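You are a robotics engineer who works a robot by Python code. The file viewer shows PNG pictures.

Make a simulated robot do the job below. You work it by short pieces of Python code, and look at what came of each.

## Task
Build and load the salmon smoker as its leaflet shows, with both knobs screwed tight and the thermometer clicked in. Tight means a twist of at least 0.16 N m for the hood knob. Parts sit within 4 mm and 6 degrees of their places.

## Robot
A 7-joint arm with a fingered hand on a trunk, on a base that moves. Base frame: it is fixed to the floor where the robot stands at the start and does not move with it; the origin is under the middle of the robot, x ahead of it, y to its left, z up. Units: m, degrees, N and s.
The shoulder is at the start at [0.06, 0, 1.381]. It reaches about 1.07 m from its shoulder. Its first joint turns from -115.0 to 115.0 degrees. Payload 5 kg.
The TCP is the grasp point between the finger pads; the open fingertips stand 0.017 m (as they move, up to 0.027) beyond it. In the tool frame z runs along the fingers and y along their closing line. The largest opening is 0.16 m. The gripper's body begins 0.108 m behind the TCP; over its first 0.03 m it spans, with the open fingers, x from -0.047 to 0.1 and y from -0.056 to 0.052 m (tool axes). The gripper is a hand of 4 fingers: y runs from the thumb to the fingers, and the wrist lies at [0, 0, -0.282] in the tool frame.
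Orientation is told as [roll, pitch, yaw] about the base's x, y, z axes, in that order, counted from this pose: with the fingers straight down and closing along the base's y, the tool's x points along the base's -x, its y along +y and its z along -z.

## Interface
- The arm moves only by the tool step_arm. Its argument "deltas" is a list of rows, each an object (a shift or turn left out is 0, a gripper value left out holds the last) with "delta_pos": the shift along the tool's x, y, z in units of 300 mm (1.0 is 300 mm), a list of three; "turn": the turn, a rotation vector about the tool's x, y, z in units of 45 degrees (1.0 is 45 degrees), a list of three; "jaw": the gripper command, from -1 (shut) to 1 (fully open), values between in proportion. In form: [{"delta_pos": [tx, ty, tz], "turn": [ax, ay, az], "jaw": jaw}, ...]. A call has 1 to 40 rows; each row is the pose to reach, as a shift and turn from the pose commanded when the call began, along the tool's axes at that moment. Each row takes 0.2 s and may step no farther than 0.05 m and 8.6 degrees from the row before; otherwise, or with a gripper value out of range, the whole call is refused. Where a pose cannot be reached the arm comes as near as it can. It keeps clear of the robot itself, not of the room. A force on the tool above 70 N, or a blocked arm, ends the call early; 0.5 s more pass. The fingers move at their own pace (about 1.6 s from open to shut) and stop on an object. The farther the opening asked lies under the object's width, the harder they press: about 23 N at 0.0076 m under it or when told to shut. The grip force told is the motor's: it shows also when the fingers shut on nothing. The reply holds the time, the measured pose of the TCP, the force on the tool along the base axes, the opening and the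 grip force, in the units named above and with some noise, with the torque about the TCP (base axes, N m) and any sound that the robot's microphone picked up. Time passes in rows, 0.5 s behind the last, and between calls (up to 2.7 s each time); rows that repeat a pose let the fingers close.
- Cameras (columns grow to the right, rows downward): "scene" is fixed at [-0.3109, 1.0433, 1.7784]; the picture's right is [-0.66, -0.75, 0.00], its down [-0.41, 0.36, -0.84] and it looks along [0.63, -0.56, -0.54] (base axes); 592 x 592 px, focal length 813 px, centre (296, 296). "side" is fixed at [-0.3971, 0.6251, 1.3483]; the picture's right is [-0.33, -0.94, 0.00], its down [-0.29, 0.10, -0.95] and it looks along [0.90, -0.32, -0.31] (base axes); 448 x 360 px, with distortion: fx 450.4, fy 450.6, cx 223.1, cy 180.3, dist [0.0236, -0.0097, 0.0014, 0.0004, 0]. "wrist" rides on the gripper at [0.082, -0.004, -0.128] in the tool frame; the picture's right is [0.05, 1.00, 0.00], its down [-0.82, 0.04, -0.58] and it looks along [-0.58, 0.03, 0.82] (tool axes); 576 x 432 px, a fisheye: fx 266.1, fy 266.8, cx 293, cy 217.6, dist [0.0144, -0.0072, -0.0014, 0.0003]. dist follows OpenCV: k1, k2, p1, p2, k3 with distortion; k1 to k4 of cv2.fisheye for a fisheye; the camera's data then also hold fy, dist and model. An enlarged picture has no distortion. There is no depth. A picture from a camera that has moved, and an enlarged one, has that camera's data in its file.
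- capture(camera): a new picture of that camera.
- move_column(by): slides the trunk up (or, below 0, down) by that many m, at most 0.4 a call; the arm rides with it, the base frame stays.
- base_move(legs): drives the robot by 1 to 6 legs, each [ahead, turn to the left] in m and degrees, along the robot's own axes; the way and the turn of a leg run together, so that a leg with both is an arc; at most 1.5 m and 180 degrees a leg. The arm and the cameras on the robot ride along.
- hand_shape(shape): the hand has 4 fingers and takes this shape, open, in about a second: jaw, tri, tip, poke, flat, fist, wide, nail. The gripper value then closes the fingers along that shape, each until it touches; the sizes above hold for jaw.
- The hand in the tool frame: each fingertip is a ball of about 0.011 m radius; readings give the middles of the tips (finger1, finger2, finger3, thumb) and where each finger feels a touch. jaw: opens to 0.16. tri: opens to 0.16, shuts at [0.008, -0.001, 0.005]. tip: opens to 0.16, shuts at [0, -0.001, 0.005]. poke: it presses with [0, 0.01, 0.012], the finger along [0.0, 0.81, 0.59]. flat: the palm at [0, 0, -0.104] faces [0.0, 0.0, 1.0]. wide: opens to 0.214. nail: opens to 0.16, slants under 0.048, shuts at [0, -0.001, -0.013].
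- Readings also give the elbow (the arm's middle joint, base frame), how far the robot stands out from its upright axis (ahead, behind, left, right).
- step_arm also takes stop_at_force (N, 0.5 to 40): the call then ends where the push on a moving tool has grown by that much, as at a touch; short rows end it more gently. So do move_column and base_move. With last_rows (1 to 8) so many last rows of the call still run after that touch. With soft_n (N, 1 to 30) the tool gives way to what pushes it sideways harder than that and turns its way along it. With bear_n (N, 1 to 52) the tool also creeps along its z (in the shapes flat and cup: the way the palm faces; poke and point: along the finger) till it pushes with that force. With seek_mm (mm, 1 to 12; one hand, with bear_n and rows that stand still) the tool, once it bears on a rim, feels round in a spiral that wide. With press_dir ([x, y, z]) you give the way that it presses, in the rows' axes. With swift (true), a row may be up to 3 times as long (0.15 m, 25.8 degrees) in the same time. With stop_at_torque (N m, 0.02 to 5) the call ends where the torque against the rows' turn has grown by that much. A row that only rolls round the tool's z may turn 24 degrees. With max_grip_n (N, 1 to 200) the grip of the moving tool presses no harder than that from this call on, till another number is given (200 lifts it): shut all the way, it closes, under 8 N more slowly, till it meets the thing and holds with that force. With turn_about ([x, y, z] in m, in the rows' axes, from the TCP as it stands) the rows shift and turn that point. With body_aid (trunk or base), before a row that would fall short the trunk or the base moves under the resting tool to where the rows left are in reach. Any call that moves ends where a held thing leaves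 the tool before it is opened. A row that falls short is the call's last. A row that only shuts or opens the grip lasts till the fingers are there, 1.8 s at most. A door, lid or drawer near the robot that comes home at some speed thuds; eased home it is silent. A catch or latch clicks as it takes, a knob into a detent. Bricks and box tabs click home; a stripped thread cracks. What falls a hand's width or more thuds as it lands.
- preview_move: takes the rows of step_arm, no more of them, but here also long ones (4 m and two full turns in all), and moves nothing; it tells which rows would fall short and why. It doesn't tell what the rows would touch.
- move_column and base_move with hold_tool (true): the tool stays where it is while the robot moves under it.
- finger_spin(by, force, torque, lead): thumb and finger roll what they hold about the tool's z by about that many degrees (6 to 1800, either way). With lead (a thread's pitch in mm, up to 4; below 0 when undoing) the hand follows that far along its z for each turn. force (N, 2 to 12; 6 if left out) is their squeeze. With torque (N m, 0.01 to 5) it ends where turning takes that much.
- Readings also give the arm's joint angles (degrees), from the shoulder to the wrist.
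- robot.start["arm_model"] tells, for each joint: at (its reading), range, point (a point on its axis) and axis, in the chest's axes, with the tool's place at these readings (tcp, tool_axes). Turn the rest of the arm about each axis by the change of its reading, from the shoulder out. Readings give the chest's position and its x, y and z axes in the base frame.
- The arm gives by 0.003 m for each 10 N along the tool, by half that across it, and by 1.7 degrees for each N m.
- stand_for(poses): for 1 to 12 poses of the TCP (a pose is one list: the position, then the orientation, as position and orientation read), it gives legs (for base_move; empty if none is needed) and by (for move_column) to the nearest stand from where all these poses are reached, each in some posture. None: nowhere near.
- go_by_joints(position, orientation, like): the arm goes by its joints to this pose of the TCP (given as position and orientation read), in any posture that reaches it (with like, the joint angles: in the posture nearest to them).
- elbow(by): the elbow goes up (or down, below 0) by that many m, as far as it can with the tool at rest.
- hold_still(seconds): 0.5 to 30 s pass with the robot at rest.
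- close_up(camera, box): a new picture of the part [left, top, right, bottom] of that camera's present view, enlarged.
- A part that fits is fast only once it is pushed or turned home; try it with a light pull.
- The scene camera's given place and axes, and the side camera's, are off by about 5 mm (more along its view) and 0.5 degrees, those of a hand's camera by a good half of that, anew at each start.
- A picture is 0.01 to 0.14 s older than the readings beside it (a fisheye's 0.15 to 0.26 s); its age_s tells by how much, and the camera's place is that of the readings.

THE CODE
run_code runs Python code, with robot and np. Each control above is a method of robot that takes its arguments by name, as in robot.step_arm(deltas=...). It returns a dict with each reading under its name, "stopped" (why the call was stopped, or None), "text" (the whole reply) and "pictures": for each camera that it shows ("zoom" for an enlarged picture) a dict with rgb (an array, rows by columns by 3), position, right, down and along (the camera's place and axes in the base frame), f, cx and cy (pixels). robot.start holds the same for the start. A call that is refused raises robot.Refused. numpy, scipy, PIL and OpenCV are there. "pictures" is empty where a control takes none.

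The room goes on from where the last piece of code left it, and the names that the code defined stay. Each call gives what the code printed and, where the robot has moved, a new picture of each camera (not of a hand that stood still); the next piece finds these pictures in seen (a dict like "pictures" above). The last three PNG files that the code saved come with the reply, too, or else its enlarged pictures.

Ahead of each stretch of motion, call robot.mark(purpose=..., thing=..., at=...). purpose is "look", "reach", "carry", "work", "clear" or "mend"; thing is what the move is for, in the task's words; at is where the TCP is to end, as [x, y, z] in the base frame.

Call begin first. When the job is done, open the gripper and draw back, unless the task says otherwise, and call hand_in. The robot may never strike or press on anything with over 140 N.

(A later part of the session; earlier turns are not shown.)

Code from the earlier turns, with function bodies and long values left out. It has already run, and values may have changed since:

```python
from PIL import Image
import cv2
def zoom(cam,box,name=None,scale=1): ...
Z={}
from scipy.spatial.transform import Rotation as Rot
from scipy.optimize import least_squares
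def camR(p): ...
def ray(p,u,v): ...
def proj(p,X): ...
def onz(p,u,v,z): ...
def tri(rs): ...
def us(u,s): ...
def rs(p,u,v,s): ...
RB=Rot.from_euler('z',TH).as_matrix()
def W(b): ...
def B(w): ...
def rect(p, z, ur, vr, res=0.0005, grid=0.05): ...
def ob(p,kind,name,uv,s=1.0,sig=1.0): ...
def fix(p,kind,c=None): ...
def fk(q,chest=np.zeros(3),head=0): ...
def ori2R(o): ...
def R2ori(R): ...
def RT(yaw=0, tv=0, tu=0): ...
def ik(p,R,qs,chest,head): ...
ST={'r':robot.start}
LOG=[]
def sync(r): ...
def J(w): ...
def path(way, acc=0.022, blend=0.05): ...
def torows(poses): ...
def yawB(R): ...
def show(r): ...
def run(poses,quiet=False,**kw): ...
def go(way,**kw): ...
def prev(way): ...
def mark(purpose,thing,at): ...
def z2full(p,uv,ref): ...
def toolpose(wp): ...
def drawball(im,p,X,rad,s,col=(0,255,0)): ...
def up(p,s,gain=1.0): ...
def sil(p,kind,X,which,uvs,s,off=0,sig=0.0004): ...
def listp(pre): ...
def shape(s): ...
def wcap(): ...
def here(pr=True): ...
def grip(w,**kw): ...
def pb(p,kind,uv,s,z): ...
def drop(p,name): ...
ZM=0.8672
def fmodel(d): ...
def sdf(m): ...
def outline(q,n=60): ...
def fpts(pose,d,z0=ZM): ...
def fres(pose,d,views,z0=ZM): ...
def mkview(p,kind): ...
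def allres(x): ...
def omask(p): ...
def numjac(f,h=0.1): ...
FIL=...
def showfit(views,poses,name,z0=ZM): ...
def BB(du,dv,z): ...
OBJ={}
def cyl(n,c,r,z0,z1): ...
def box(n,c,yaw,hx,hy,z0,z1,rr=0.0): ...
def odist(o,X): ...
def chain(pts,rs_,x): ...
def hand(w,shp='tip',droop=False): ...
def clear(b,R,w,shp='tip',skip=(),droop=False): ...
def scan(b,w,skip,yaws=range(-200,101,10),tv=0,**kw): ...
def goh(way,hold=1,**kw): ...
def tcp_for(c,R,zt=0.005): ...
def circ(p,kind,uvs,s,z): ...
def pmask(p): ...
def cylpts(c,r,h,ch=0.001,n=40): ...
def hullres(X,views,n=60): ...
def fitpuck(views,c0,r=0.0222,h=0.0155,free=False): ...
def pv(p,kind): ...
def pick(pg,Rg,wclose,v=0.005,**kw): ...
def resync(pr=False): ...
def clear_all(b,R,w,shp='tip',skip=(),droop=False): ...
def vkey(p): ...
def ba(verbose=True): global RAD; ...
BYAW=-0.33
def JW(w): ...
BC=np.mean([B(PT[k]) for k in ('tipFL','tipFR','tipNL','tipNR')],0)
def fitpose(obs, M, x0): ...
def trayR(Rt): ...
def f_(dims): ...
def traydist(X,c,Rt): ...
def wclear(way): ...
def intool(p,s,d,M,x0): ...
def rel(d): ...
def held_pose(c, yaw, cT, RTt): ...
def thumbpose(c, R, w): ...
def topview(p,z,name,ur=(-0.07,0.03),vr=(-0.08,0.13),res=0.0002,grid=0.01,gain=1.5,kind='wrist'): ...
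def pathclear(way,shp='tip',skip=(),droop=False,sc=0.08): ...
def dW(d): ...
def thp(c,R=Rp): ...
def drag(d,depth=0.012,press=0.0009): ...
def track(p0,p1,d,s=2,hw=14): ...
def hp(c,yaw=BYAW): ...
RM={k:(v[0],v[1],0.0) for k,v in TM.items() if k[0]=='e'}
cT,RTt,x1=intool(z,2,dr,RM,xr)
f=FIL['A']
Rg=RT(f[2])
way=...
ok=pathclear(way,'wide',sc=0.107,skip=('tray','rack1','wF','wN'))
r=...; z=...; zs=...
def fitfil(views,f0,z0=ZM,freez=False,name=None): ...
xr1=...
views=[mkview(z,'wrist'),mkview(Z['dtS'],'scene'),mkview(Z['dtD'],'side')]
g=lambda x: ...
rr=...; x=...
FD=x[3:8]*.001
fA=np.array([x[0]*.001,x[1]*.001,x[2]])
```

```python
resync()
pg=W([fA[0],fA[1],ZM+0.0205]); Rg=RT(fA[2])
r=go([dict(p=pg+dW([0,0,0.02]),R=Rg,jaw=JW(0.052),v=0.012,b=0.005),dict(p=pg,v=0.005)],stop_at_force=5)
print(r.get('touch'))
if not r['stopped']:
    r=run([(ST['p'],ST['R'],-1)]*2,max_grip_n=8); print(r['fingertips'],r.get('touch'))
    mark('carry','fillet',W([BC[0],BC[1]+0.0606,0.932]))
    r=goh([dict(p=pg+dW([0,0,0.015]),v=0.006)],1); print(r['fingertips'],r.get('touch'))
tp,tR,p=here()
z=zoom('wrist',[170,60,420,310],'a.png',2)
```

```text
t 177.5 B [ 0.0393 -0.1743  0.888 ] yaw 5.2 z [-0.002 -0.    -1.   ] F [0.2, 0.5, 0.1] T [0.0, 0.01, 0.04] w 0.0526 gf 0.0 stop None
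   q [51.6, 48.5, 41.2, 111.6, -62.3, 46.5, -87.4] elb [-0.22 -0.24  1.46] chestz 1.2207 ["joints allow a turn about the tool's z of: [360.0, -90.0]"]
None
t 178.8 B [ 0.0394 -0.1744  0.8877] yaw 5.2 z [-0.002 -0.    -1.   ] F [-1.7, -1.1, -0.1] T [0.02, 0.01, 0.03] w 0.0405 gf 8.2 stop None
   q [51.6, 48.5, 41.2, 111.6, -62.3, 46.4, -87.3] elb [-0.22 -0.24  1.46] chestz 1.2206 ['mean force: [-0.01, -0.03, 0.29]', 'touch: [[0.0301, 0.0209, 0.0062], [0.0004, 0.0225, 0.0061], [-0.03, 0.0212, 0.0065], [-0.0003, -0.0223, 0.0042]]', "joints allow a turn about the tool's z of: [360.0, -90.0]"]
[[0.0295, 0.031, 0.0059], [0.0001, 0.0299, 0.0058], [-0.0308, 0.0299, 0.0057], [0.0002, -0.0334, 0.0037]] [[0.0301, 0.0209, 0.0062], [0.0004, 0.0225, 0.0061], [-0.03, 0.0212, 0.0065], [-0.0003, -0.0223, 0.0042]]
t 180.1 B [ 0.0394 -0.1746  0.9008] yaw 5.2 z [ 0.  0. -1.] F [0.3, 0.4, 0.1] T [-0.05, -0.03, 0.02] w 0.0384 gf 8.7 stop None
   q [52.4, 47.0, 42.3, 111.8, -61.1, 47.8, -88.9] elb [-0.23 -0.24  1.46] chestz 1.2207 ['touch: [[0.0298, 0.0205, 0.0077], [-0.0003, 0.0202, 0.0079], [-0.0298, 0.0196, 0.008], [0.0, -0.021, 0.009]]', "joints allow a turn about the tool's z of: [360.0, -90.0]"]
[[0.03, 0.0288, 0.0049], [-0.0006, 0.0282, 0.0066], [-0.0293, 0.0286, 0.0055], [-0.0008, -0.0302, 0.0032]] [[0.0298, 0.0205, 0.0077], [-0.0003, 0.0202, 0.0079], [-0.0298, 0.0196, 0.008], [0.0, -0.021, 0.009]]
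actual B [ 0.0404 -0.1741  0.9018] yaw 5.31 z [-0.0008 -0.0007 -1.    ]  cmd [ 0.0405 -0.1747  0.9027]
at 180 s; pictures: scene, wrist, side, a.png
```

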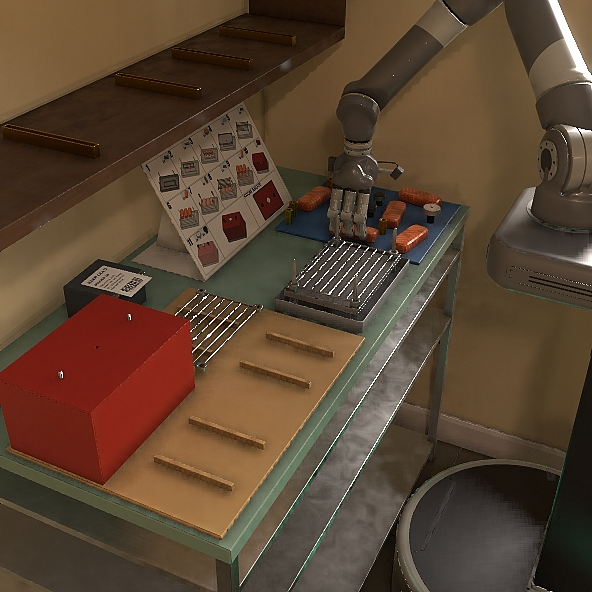

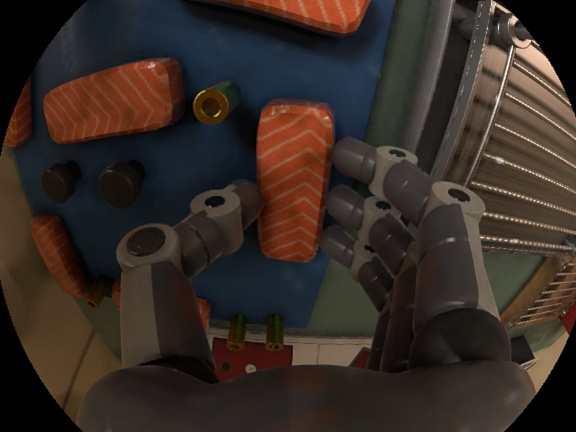

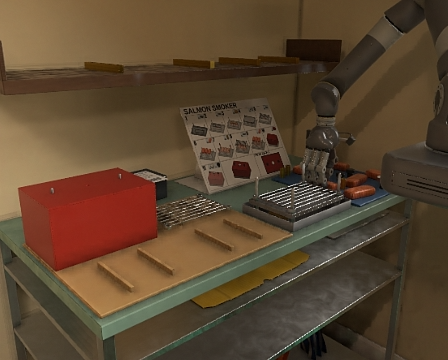

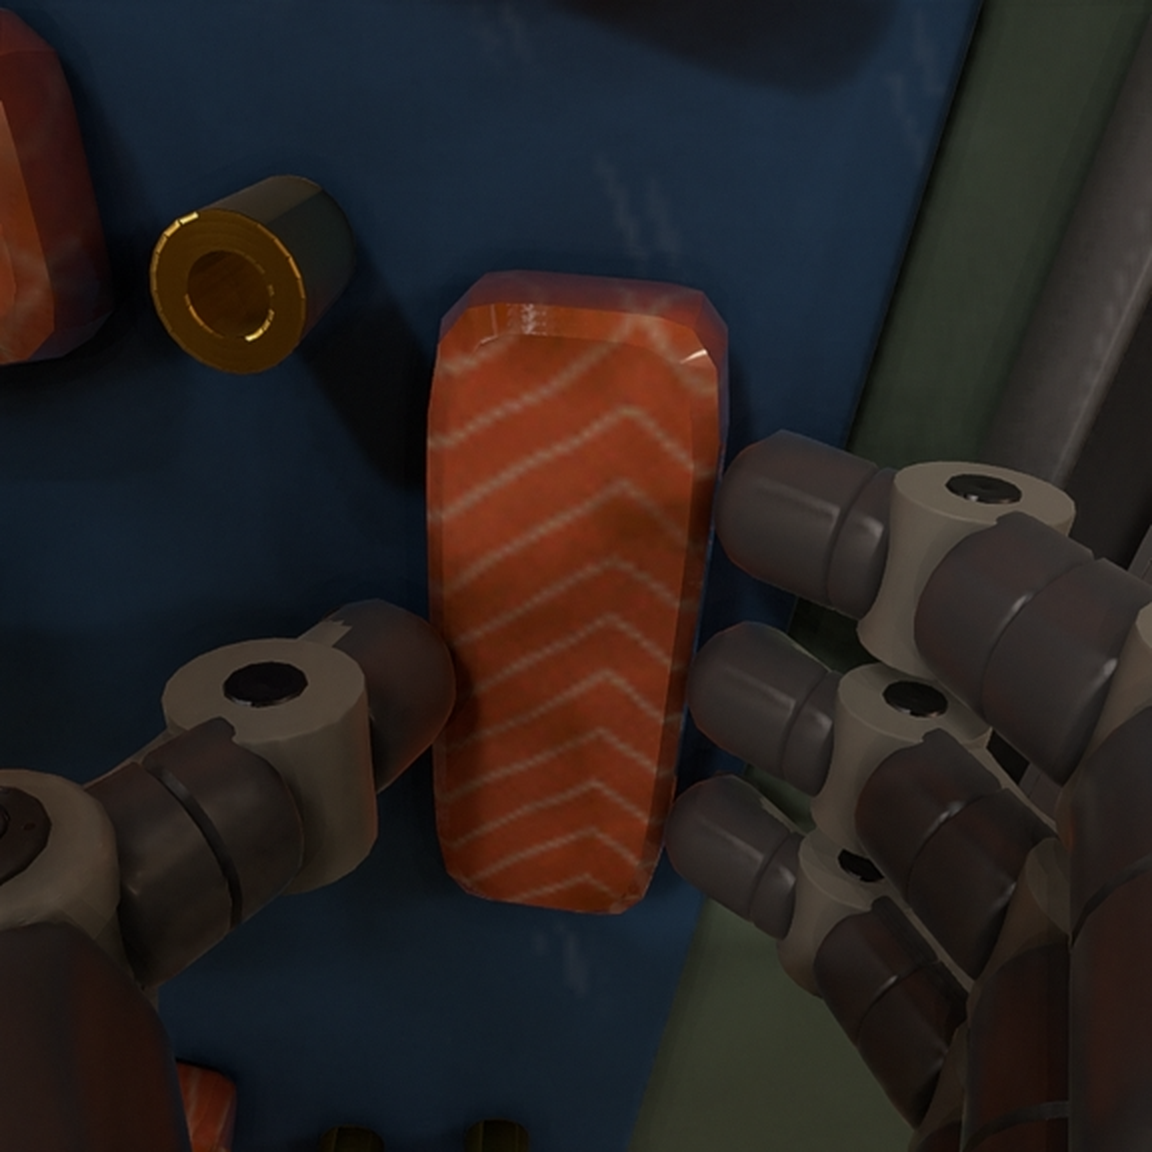

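```python
zd=zoom('side',[290,140,360,196],'b.png',2.5); zs=zoom('scene',[315,195,395,275],'c.png',1.8)
def fit6(views,x0):
    M=fmodel(FD)
    def g(x):
        X=W(Rot.from_euler('xyz',x[3:6],degrees=True).apply(M-[0,0,0.012])+x[:3]*.001+[0,0,0.012]); return hullres(X,views,80)
    x=np.array(x0,float)
    for fs in (1.5,0.6): rr=least_squares(g,x,jac=numjac(g),loss='cauchy',f_scale=fs,max_nfev=25); x=rr.x
    print(x,np.median(np.abs(rr.fun))); return x
print(fitfil([mkview(z,'wrist')],fA,ZM+0.005,freez=True,name='a.png'))
```

```text
fillet [ 0.0406 -0.1754  4.8737] z0 0.8697 med 0.36
(array([ 0.0406, -0.1754,  4.8737]), np.float64(0.8697185942426178))
at 180 s; pictures: b.png, c.png, a.png
```

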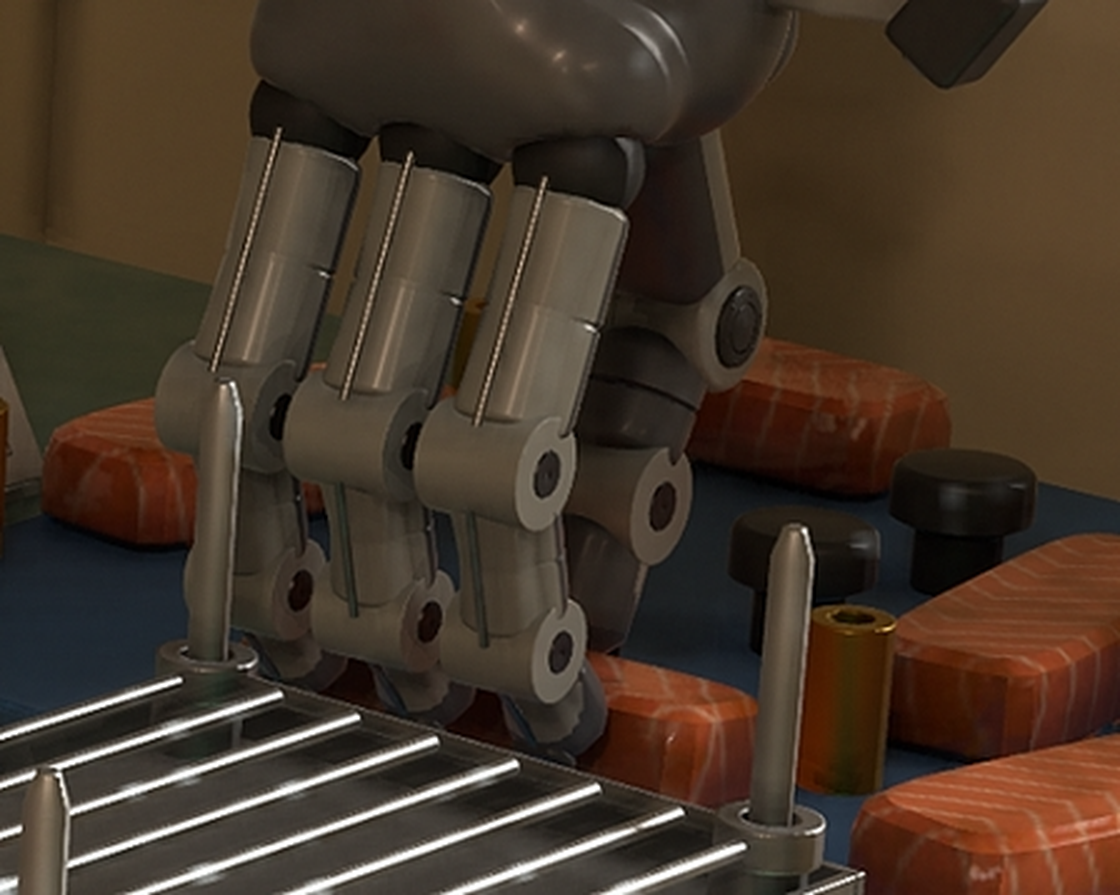

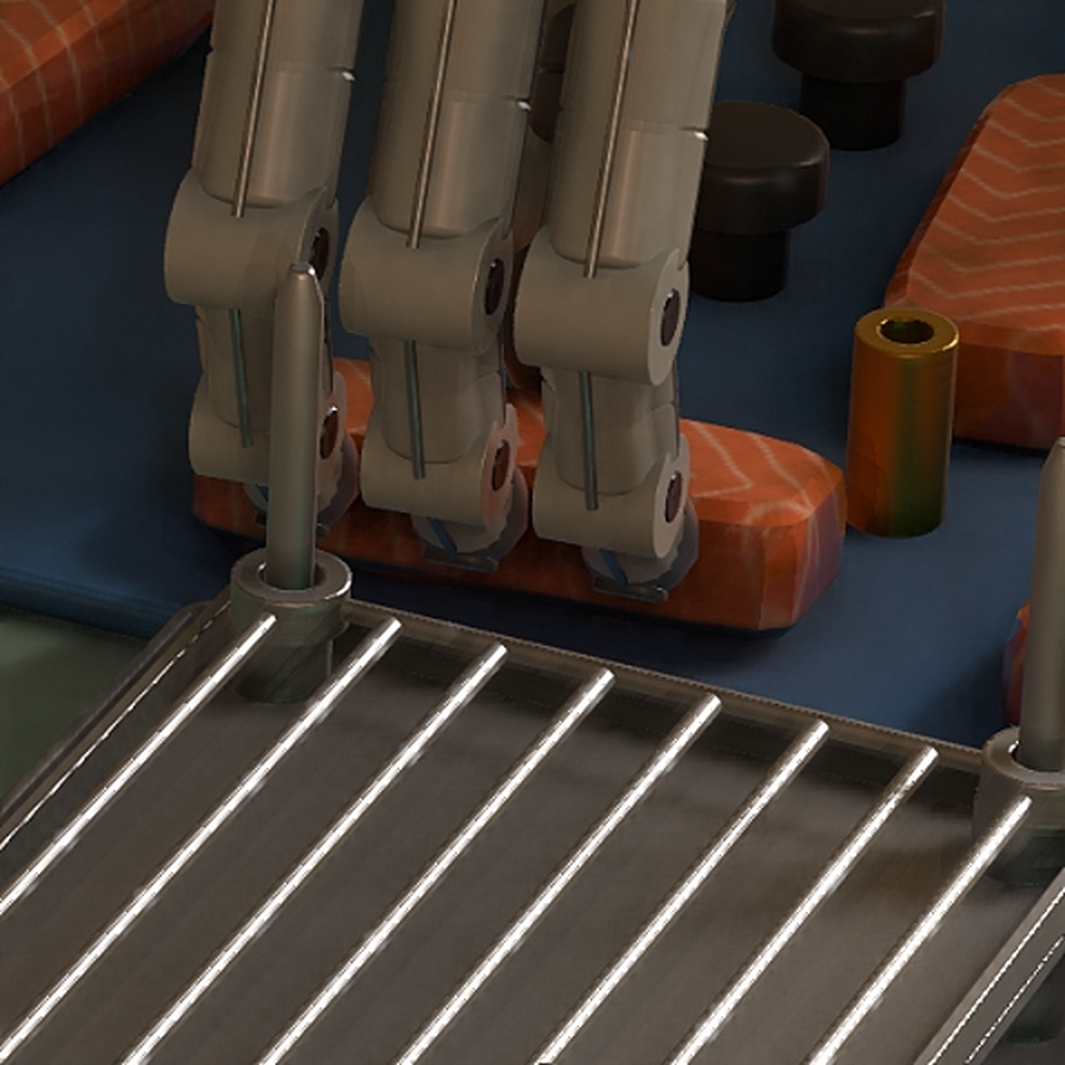

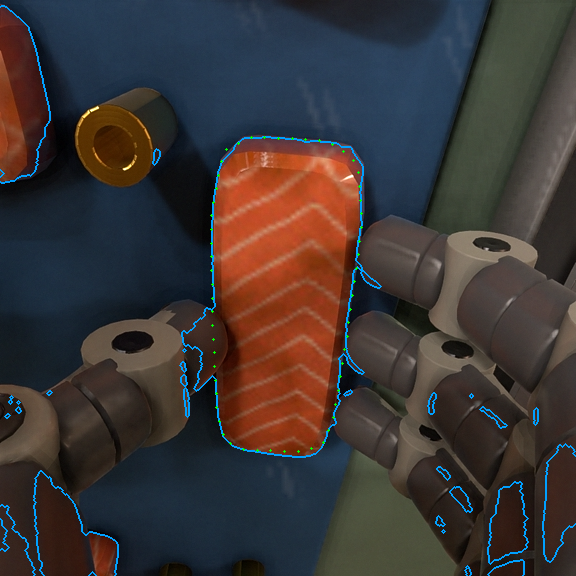

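```python
r=robot.hold_still(seconds=0.6); ST['r']=r; print(r['text'])
for L in LOG[-3:]: print(L['text'][:700]); print()
z2=zoom('wrist',[170,60,420,310],'a.png',2)
```

```text
clock: 180.7
position: [0.8352, -0.1623, 0.9012]
orientation: [-0.1, 0.0, 27.8]
contact_force: [-0.5, 1.6, 0.6]
mean force: [-0.14, 0.01, 0.75]
ft_torque: [-0.03, 0.02, -0.01]
grip_width: 0.0366
gripper_force: 8.3
shape: wide
fingertips: [[0.03, 0.0288, 0.0049], [-0.0006, 0.0282, 0.0066], [-0.0298, 0.0279, 0.0058], [-0.0007, -0.0303, 0.0034]]
touch: [[0.0295, 0.0193, 0.008], [-0.0004, 0.0205, 0.0083], [-0.0302, 0.0196, 0.0075], [-0.0005, -0.0215, 0.0094]]
joint angles: [52.4, 47.0, 42.4, 111.8, -61.1, 47.8, -88.9]
elbow: [0.6129, -0.3206, 1.4629]
trunk travel left (down, up): [-0.829, 0.161]
robot x, y, heading: [0.2814, -0.2158, 21.5]
stands out: [0.599, 0.302, 0.345, 0.345]
chest position: [0.2809, -0.2123, 1.2207]
chest axes: [[0.9315, 0.3638, 0.0], [-0.3638, 0.9315, 0.0], [0.0, 0.0, 1.0]]
clock: 177.5
position: [0.835, -0.1623, 0.888]
orientation: [0.0, 0.1, 27.8]
contact_force: [0.2, 0.5, 0.1]
ft_torque: [0.0, 0.01, 0.04]
grip_width: 0.0526
gripper_force: 0.0
shape: wide
fingertips: [[0.0301, 0.0366, 0.0063], [-0.0005, 0.0374, 0.006], [-0.0307, 0.0374, 0.0058], [0.0, -0.0391, 0.0039]]
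joint angles: [51.6, 48.5, 41.2, 111.6, -62.3, 46.5, -87.4]
elbow: [0.6171, -0.3239, 1.456]
joints allow a turn about the tool's z of: [360.0, -90.0]
trunk travel left (down, up): [-0.829, 0.161]
robot x, y, heading: [0.2814, -0.2158, 21.5]
stands out: [0.599, 0.302, 0.345, 0.345]
chest position: [0.281, -0.2123, 1.2207]
chest axes: [[0.9315, 0.3638, -0.0001], [-0.3638, 0.9315, 0.0], [0.0001, 0

clock: 178.8
position: [0.8351, -0.1624, 0.8877]
orientation: [0.0, 0.1, 27.8]
contact_force: [-1.7, -1.1, -0.1]
mean force: [-0.01, -0.03, 0.29]
ft_torque: [0.02, 0.01, 0.03]
grip_width: 0.0405
gripper_force: 8.2
shape: wide
fingertips: [[0.0295, 0.031, 0.0059], [0.0001, 0.0299, 0.0058], [-0.0308, 0.0299, 0.0057], [0.0002, -0.0334, 0.0037]]
touch: [[0.0301, 0.0209, 0.0062], [0.0004, 0.0225, 0.0061], [-0.03, 0.0212, 0.0065], [-0.0003, -0.0223, 0.0042]]
joint angles: [51.6, 48.5, 41.2, 111.6, -62.3, 46.4, -87.3]
elbow: [0.6171, -0.3239, 1.456]
joints allow a turn about the tool's z of: [360.0, -90.0]
trunk travel left (down, up): [-0.829, 0.161]
robot x, y, heading: [0.2814, -0.2158, 21.5]
st

clock: 180.1
position: [0.8352, -0.1625, 0.9008]
orientation: [0.0, 0.0, 27.8]
contact_force: [0.3, 0.4, 0.1]
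ft_torque: [-0.05, -0.03, 0.02]
grip_width: 0.0384
gripper_force: 8.7
shape: wide
fingertips: [[0.03, 0.0288, 0.0049], [-0.0006, 0.0282, 0.0066], [-0.0293, 0.0286, 0.0055], [-0.0008, -0.0302, 0.0032]]
touch: [[0.0298, 0.0205, 0.0077], [-0.0003, 0.0202, 0.0079], [-0.0298, 0.0196, 0.008], [0.0, -0.021, 0.009]]
joint angles: [52.4, 47.0, 42.3, 111.8, -61.1, 47.8, -88.9]
elbow: [0.6112, -0.3224, 1.4609]
joints allow a turn about the tool's z of: [360.0, -90.0]
trunk travel left (down, up): [-0.829, 0.161]
robot x, y, heading: [0.2814, -0.2158, 21.5]
stands out: [0.599, 0.302, 0.345, 0.34
at 181 s; pictures: scene, wrist, side, a.png
```

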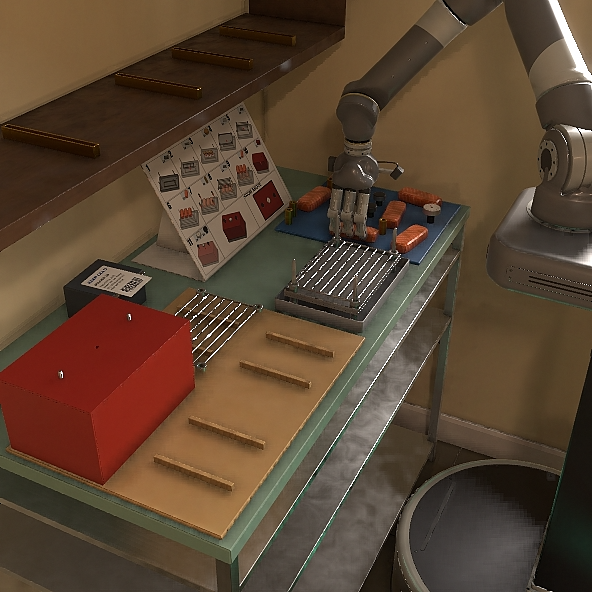

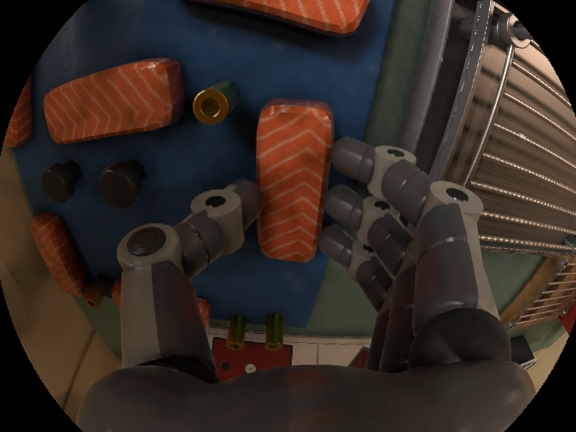

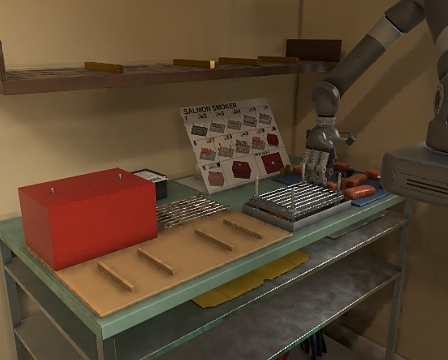

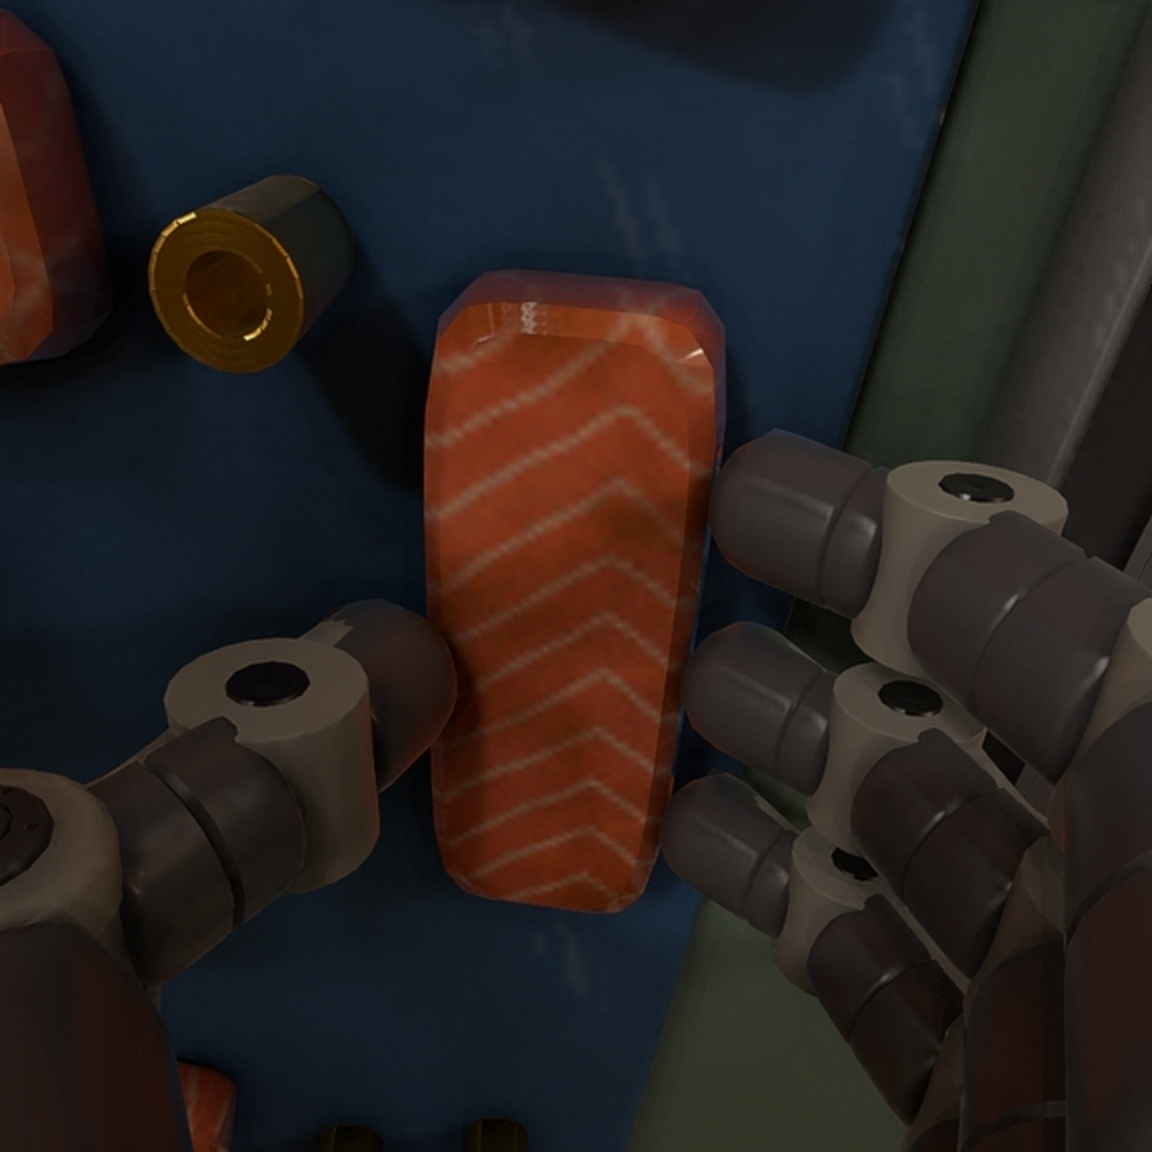

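```python
mark('mend','fillet',W([fA[0],fA[1],ZM+0.019]))
r=run([(ST['p'],ST['R'],JW(0.054))]*2,quiet=True)
z=zoom('wrist',[170,60,420,310]); fA=fitfil([mkview(z,'wrist')],fA)
resync()
r=go([dict(p=W([fA[0],fA[1],ZM+0.024]),R=RT(fA[2]),v=0.005,b=0.002),dict(p=W([fA[0],fA[1],ZM+0.016]),v=0.002)],stop_at_force=2.5)
print(r['fingertips'],r.get('touch')); tp,tR,p=here()
```

```text
fillet [ 0.0407 -0.1741  4.4997] z0 0.8672 med 0.30
t 183.9 B [ 0.0404 -0.1749  0.8867] yaw 4.7 z [ 0.    -0.005 -1.   ] F [0.1, -0.9, 0.3] T [0.02, 0.0, 0.03] w 0.0532 gf 0.1 stop stopped in row 7: the force on the tool changed by as much as was asked; the commanded pose now lies on the row's line, as far along as the tool got
   q [51.0, 48.2, 40.6, 111.7, -62.3, 46.0, -86.4] elb [-0.22 -0.24  1.46] chestz 1.2206 ['touch: [-, [-0.0003, 0.0371, 0.019], -, -]', "joints allow a turn about the tool's z of: [360.0, -90.0]", "stopped in row 7: the force on the tool changed by as much as was asked; the commanded pose now lies on the row's line, as far along as the tool got"]
[[0.0308, 0.0367, 0.0064], [-0.0005, 0.0368, 0.0063], [-0.0291, 0.0378, 0.0073], [0.0, -0.0376, 0.0044]] [None, [-0.0003, 0.0371, 0.019], None, None]
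actual B [ 0.0399 -0.1751  0.887 ] yaw 4.74 z [ 0.0012 -0.0049 -1.    ]  cmd [ 0.0404 -0.1749  0.8867]
at 184 s; pictures: scene, wrist, side, 415_zoom.png
```

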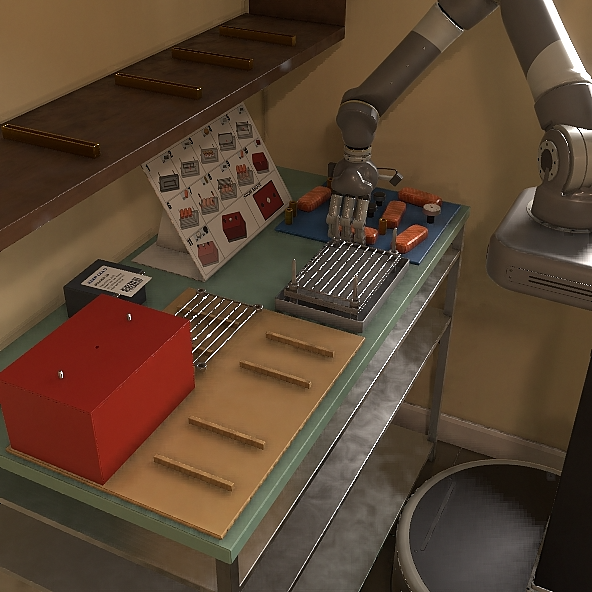

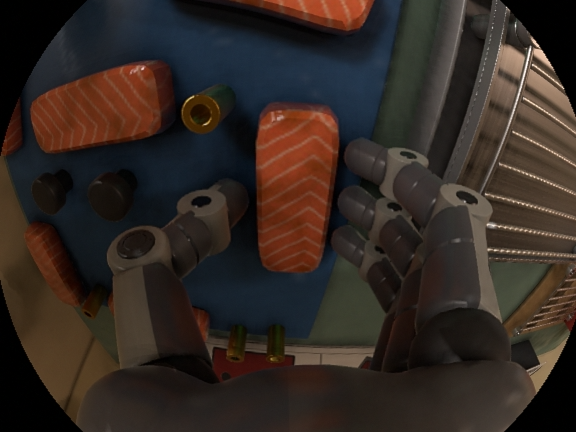

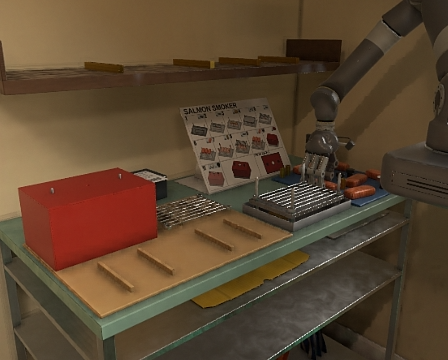

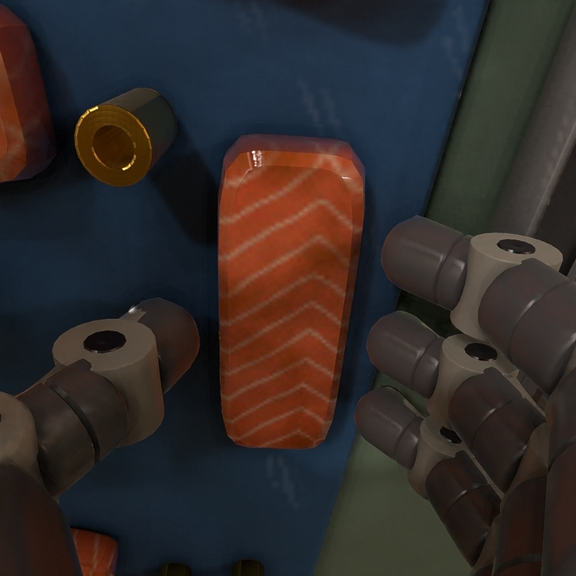

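```python
p1=ST['p']+dW([0.0003,0.0005,0.0002])
r=run([(p1,ST['R'],JW(0.047)),(p1,ST['R'],-1),(p1,ST['R'],-1)],max_grip_n=16); print(r['fingertips'],r.get('touch'))
za=zoom('wrist',[170,60,420,310],'b.png',1.5)
r=goh([dict(p=p1+dW([0,0,0.007]),v=0.003)],2); print(r['fingertips'],r.get('touch'))
tp,tR,p=here()
z=zoom('wrist',[170,60,420,310],'c.png',1.5)
f,zz=fitfil([mkview(z,'wrist')],fA,ZM+0.005,freez=True)
```

```text
t 185.1 B [ 0.0405 -0.1747  0.8869] yaw 4.7 z [ 0.    -0.005 -1.   ] F [-0.6, 0.0, 0.5] T [0.04, 0.0, 0.02] w 0.0414 gf 16.2 stop None
   q [51.0, 48.2, 40.7, 111.7, -62.3, 46.0, -86.4] elb [-0.22 -0.24  1.46] chestz 1.2207 ['mean force: [0.12, 0.11, 0.09]', 'touch: [[0.0298, 0.023, 0.0064], [-0.0001, 0.0233, 0.0054], [-0.0299, 0.0217, 0.0066], [0.0007, -0.0209, 0.0022]]', "joints allow a turn about the tool's z of: [360.0, -90.0]"]
[[0.0296, 0.0306, 0.0064], [-0.0005, 0.0314, 0.006], [-0.0299, 0.031, 0.0055], [0.0006, -0.0309, 0.0035]] [[0.0298, 0.023, 0.0064], [-0.0001, 0.0233, 0.0054], [-0.0299, 0.0217, 0.0066], [0.0007, -0.0209, 0.0022]]
t 186.3 B [ 0.0412 -0.176   0.8942] yaw 4.6 z [ 0.001 -0.007 -1.   ] F [-0.2, 0.3, -1.0] T [-0.03, 0.0, 0.02] w 0.0414 gf 15.7 stop None
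   q [51.3, 47.5, 41.2, 111.7, -61.7, 46.7, -87.1] elb [-0.22 -0.24  1.46] chestz 1.2206 ['mean force: [0.05, 0.16, -0.99]', 'touch: [[0.0302, 0.0232, 0.0062], [-0.0002, 0.0224, 0.0062], [-0.0301, 0.0216, 0.0061], [0.0007, -0.0213, 0.0025]]', "joints allow a turn about the tool's z of: [360.0, -90.0]"]
[[0.0296, 0.0306, 0.0064], [-0.0005, 0.0314, 0.006], [-0.0299, 0.031, 0.0055], [0.0006, -0.0309, 0.0035]] [[0.0302, 0.0232, 0.0062], [-0.0002, 0.0224, 0.0062], [-0.0301, 0.0216, 0.0061], [0.0007, -0.0213, 0.0025]]
actual B [ 0.0426 -0.1749  0.894 ] yaw 4.78 z [ 0.0024 -0.0065 -1.    ]  cmd [ 0.0407 -0.1744  0.8939]
fillet [ 0.042  -0.1749  4.6613] z0 0.8745 med 0.31
at 186 s; pictures: scene, wrist, side, b.png, c.png
```

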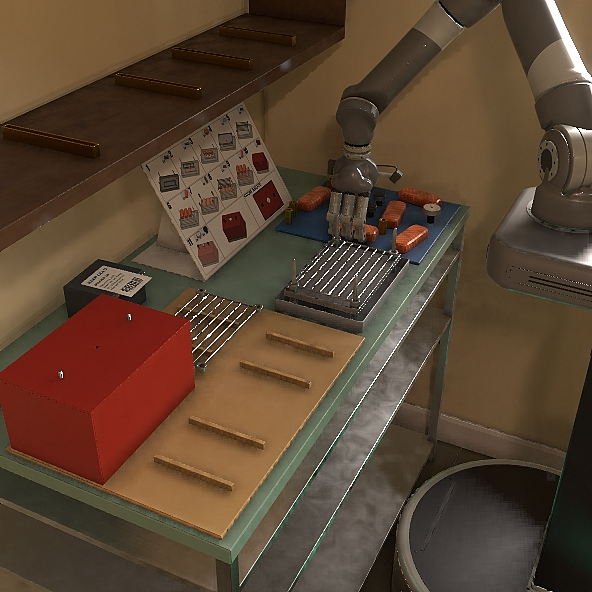

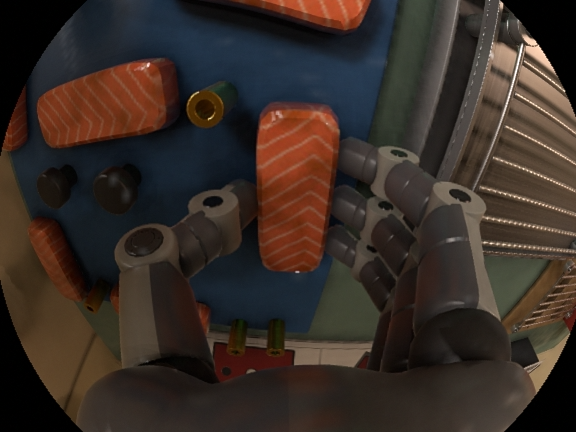

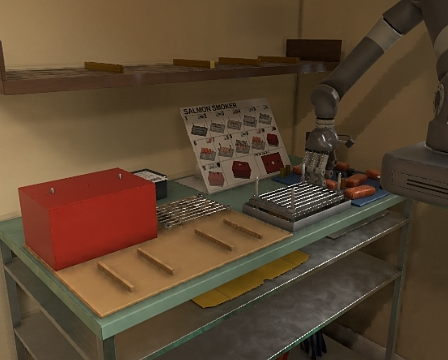

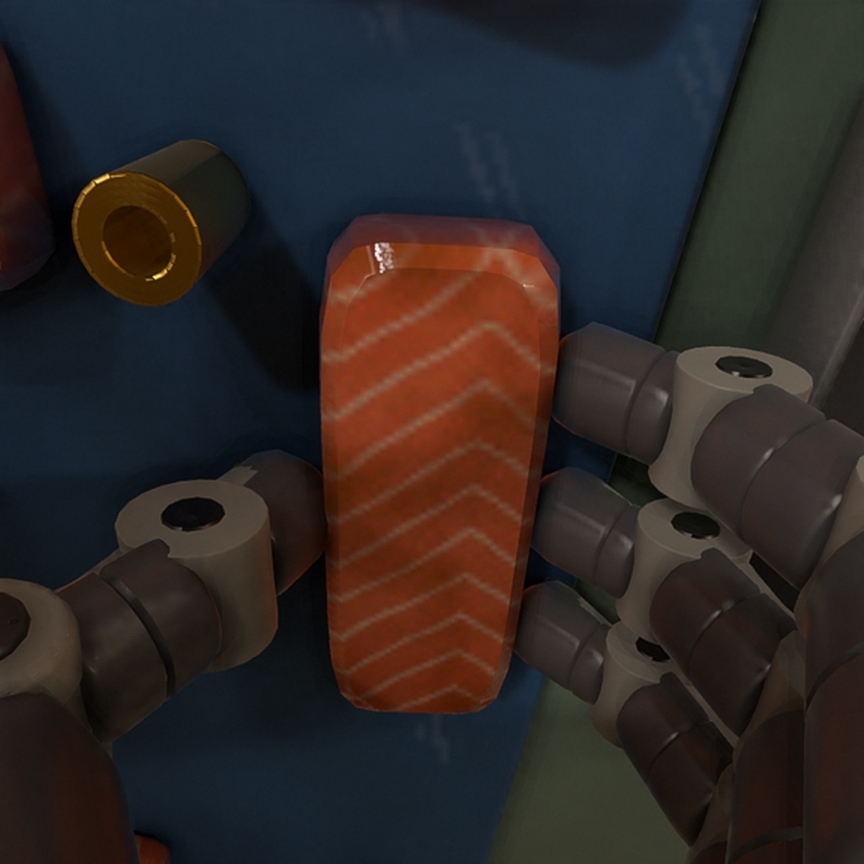

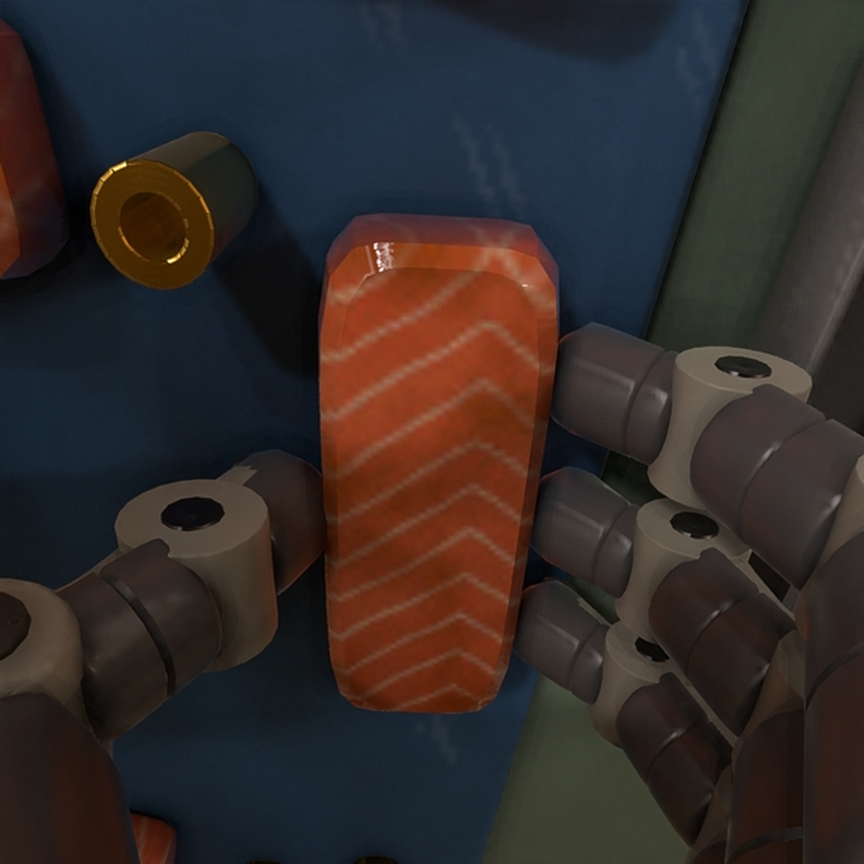

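```python
def sethold(f,zz,tp,tR):
    global cT,RTt
    cT=tR.T@(W([f[0],f[1],zz])-tp); RTt=tR.T@RB@Rot.from_euler('z',f[2],degrees=True).as_matrix(); print('in tool',cT)
def fplace(k): 
    a=np.radians(BYAW); return np.array([BC[0]-np.sin(a)*0.0606*k,BC[1]+np.cos(a)*0.0606*k])
ZR1=0.9105
sethold(f,zz,tp,tR); del OBJ['A']
c=fplace(1)
way=[dict(**hp([0.04,-0.175,0.99],4),v=0.035,b=0.045),dict(**hp([c[0],c[1]-0.01,0.995]),b=0.05),dict(**hp([*c,ZR1+0.012]),v=0.03)]
pathclear(way,'wide',sc=0.107)
def heldclear(way,half=(0.055,0.0225,0.024),skip=()):
    G=np.array([[x,y,z] for x in np.linspace(-half[0],half[0],13) for y in np.linspace(-half[1],half[1],7) for z in (0,half[2])])
    ps=path(way); ps=[(ST['p'],ST['R'],0)]+ps; out=[]
    for (p0,R0_,_),(p1,R1_,_) in zip(ps[:-1],ps[1:]):
        for s in (0.33,0.66,1.0):
            X=B((1-s)*(p0+(cT+G@RTt.T)@R0_.T)+s*(p1+(cT+G@RTt.T)@R1_.T))
            out+= [(odist(o,X).min(),n) for n,o in OBJ.items() if n not in skip]
    best={}
    for d,n in out: best[n]=min(best.get(n,9),d)
    print('held clearance',[(n,round(best[n]*1000,1)) for n in sorted(best,key=best.get)[:4]]); return min(best.values())
way0=[dict(w,jaw=JW(0.043)) for w in way]
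j0=ST['jaw']; ST['jaw']=JW(0.043); pathclear(way0,'wide',sc=0.107); ST['jaw']=j0
if heldclear(way)>0.008:
    mark('carry','fillet',hp([*c,ZR1])['p'])
    r=goh(way,1); print(r.get('touch'))
    tp,tR,p=here()
    z=zoom('wrist',[170,60,420,310],'c.png',1.5)
    f,zz=fitfil([mkview(z,'wrist')],[*c,0],ZR1+0.012,freez=True); print('target',c, 'pred',B(tp+tR@cT))
```

```text
in tool [0.0006 0.0002 0.0195]
path clearance 14.5 mm rack1 row 12
path clearance 14.4 mm rack1 row 12
held clearance [('rack1', np.float64(11.5)), ('sp4', np.float64(13.2)), ('tray', np.float64(20.0)), ('tipNL', np.float64(20.9))]
t 189.3 B [-0.0201  0.0883  0.9435] yaw -0.3 z [ 0.002 -0.002 -1.   ] F [-0.2, 0.0, -0.6] T [0.03, -0.05, -0.04] w 0.0413 gf 16.0 stop None
   q [26.7, 35.1, 47.3, 126.4, -56.1, 42.8, -48.6] elb [-0.21 -0.1   1.52] chestz 1.2206 ['touch: [[0.0301, 0.0234, 0.0066], [0.0, 0.0223, 0.0057], [-0.0297, 0.0219, 0.0069], [0.0002, -0.0224, 0.003]]', "joints allow a turn about the tool's z of: [350.0, -130.0]"]
[[0.0301, 0.0234, 0.0066], [0.0, 0.0223, 0.0057], [-0.0297, 0.0219, 0.0069], [0.0002, -0.0224, 0.003]]
actual B [-0.02    0.0888  0.9429] yaw -0.20 z [ 0.006  -0.0036 -1.    ]  cmd [-0.022   0.0881  0.942 ]
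fillet [-0.021   0.0888 -0.3576] z0 0.9236 med 0.32
target [-0.0225  0.0882] pred [-0.0205  0.089   0.9235]
at 189 s; pictures: scene, wrist, side, c.png
```

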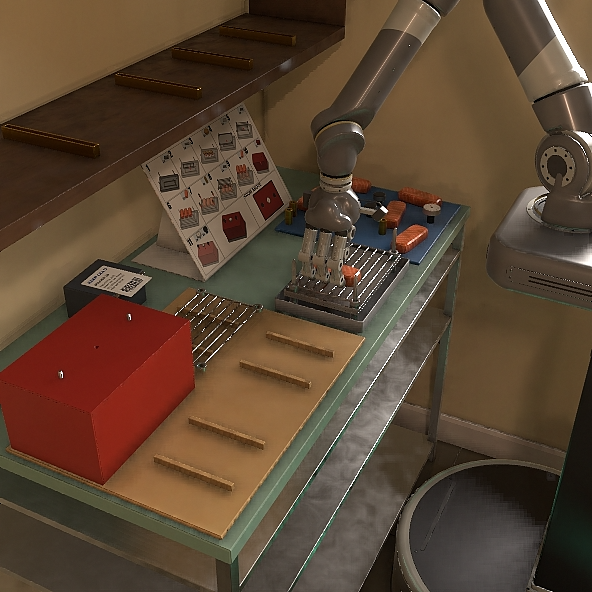

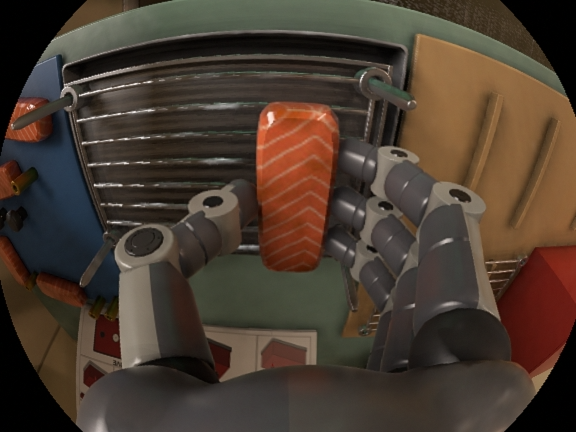

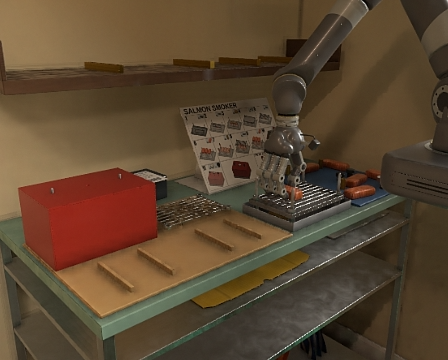

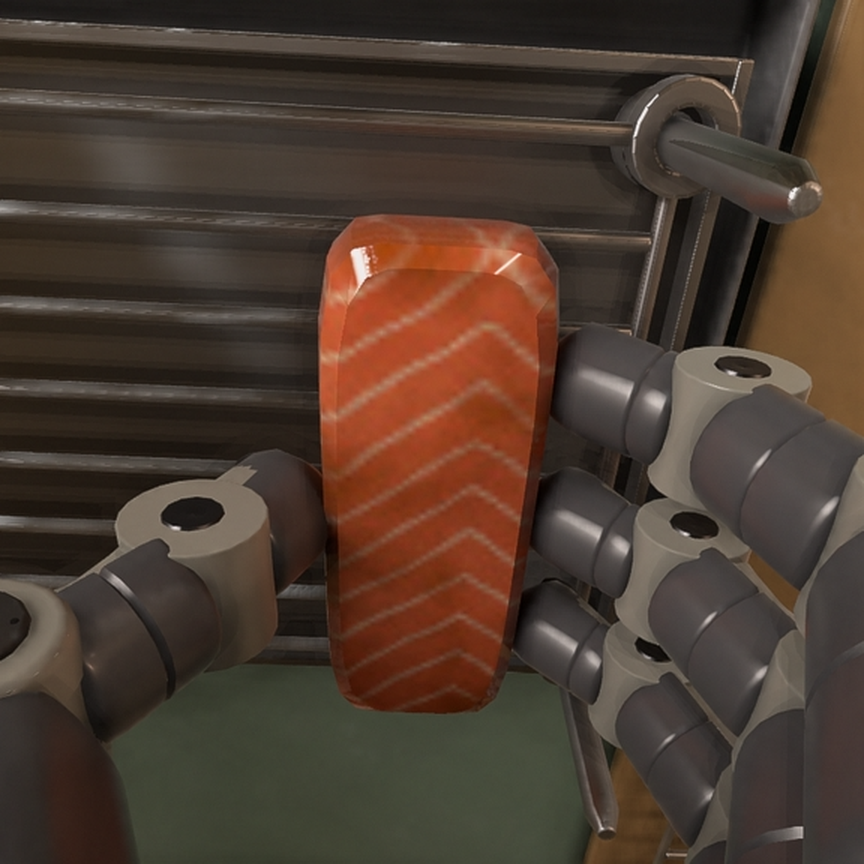

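```python
TIPS=dict(FL=(0.0437,0.1333),FR=(0.0424,-0.0786),NL=(-0.0881,0.1339),NR=(-0.0895,-0.078))
e=[pb(z,'wrist',uv,1.5,0.969)[:2]-TIPS[n] for n,uv in dict(NL=(805,198),FL=(607,833)).items()]; print(e)
def setdown(c,zs,yaw=BYAW,force=2.5,over=0.002):
    resync()
    r=go([dict(**hp([*c,zs+0.005],yaw),v=0.005,b=0.001),dict(**hp([*c,zs-over],yaw),v=0.002)],stop_at_force=force)
    tp,tR,p=here(False); print('held at',B(tp+tR@cT),r.get('touch')); return r
sethold(f,zz,tp,tR)
if np.abs(e[0]).max()<0.002:
    r=setdown(c+e[0]*0.5,ZR1)
```

```text
[array([ 0.0002, -0.0006]), array([ 0.0016, -0.0001])]
in tool [ 0.0011 -0.      0.0194]
t 190.9 B [-0.022   0.0877  0.9314] yaw -0.3 z [ 0.002 -0.002 -1.   ] F [-0.5, -0.1, -0.9] T [-0.01, -0.01, -0.01] w 0.0413 gf 16.0 stop stopped in row 6: the force on the tool changed by as much as was asked; the commanded pose now lies on the row's line, as far along as the tool got
   q [25.6, 36.0, 45.7, 126.8, -57.3, 41.3, -47.0] elb [-0.2  -0.1   1.52] chestz 1.2205 ['touch: [[0.0303, 0.0215, 0.0063], [0.0006, 0.0217, 0.0056], [-0.0296, 0.0218, 0.006], [-0.0001, -0.0217, 0.0033]]', "joints allow a turn about the tool's z of: [350.0, -130.0]", "stopped in row 6: the force on the tool changed by as much as was asked; the commanded pose now lies on the row's line, as far along as the tool got"]
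held at [-0.0243  0.0882  0.9115] [[0.0303, 0.0215, 0.0063], [0.0006, 0.0217, 0.0056], [-0.0296, 0.0218, 0.006], [-0.0001, -0.0217, 0.0033]]
at 191 s; pictures: scene, wrist, side
```

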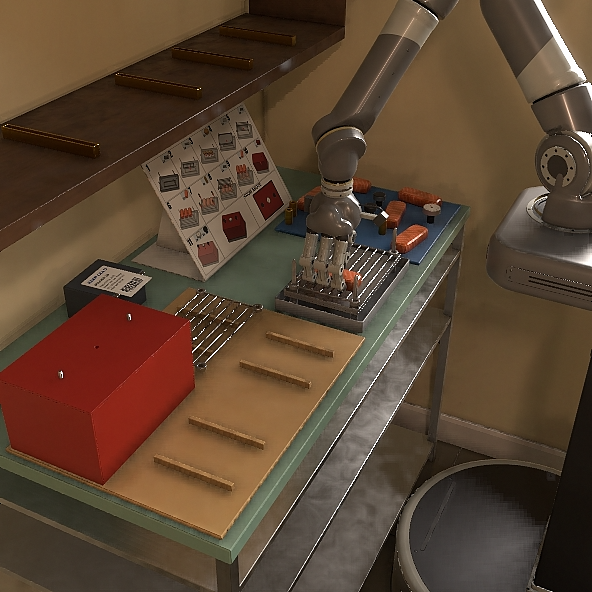

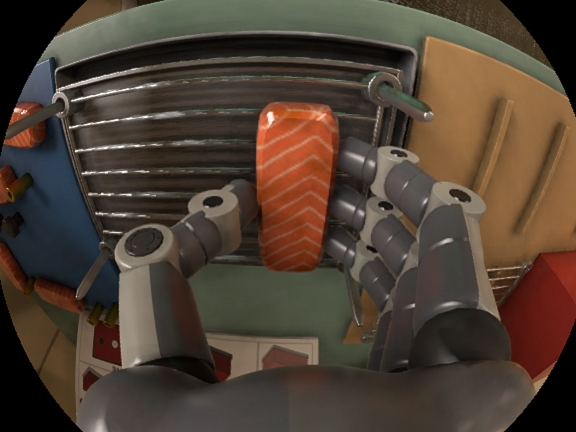

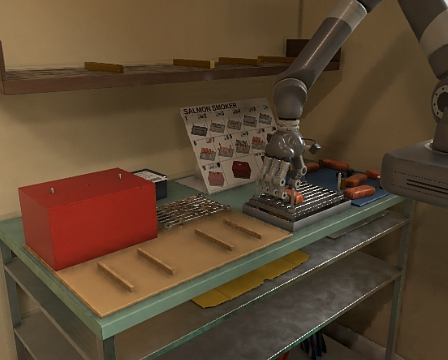

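```python
z=zoom('wrist',[190,60,450,320])
f,zz=fitfil([mkview(z,'wrist')],[*c,0],ZR1,freez=True)
def tipview(p,kind,names,name='b.png',zt=0.969):
    ims=[]
    for n in names:
        u,v=TIPS[n]; im=rect(fix(p,kind),zt,(u-0.01,u+0.01),(v-0.01,v+0.01),0.00005,0)[:400,:400].copy()
        im=np.clip(im*1.4,0,255).astype(np.uint8)
        for k in range(-4,5): cv2.drawMarker(im,(200+40*k,200),(255,255,0),cv2.MARKER_CROSS,12 if k==0 else 4,1); cv2.drawMarker(im,(200,200+40*k),(255,255,0),cv2.MARKER_CROSS,4,1)
        cv2.putText(im,n+' (2mm ticks)',(5,15),0,0.5,(255,255,0),1); ims.append(im)
    Image.fromarray(np.hstack(ims)).save(name)
tipview(z,'wrist',['NL','FL']); print(c)
```

```text
fillet [-0.0242  0.0882 -0.1911] z0 0.9115 med 0.30
[-0.0225  0.0882]
at 191 s; pictures: b.png
```

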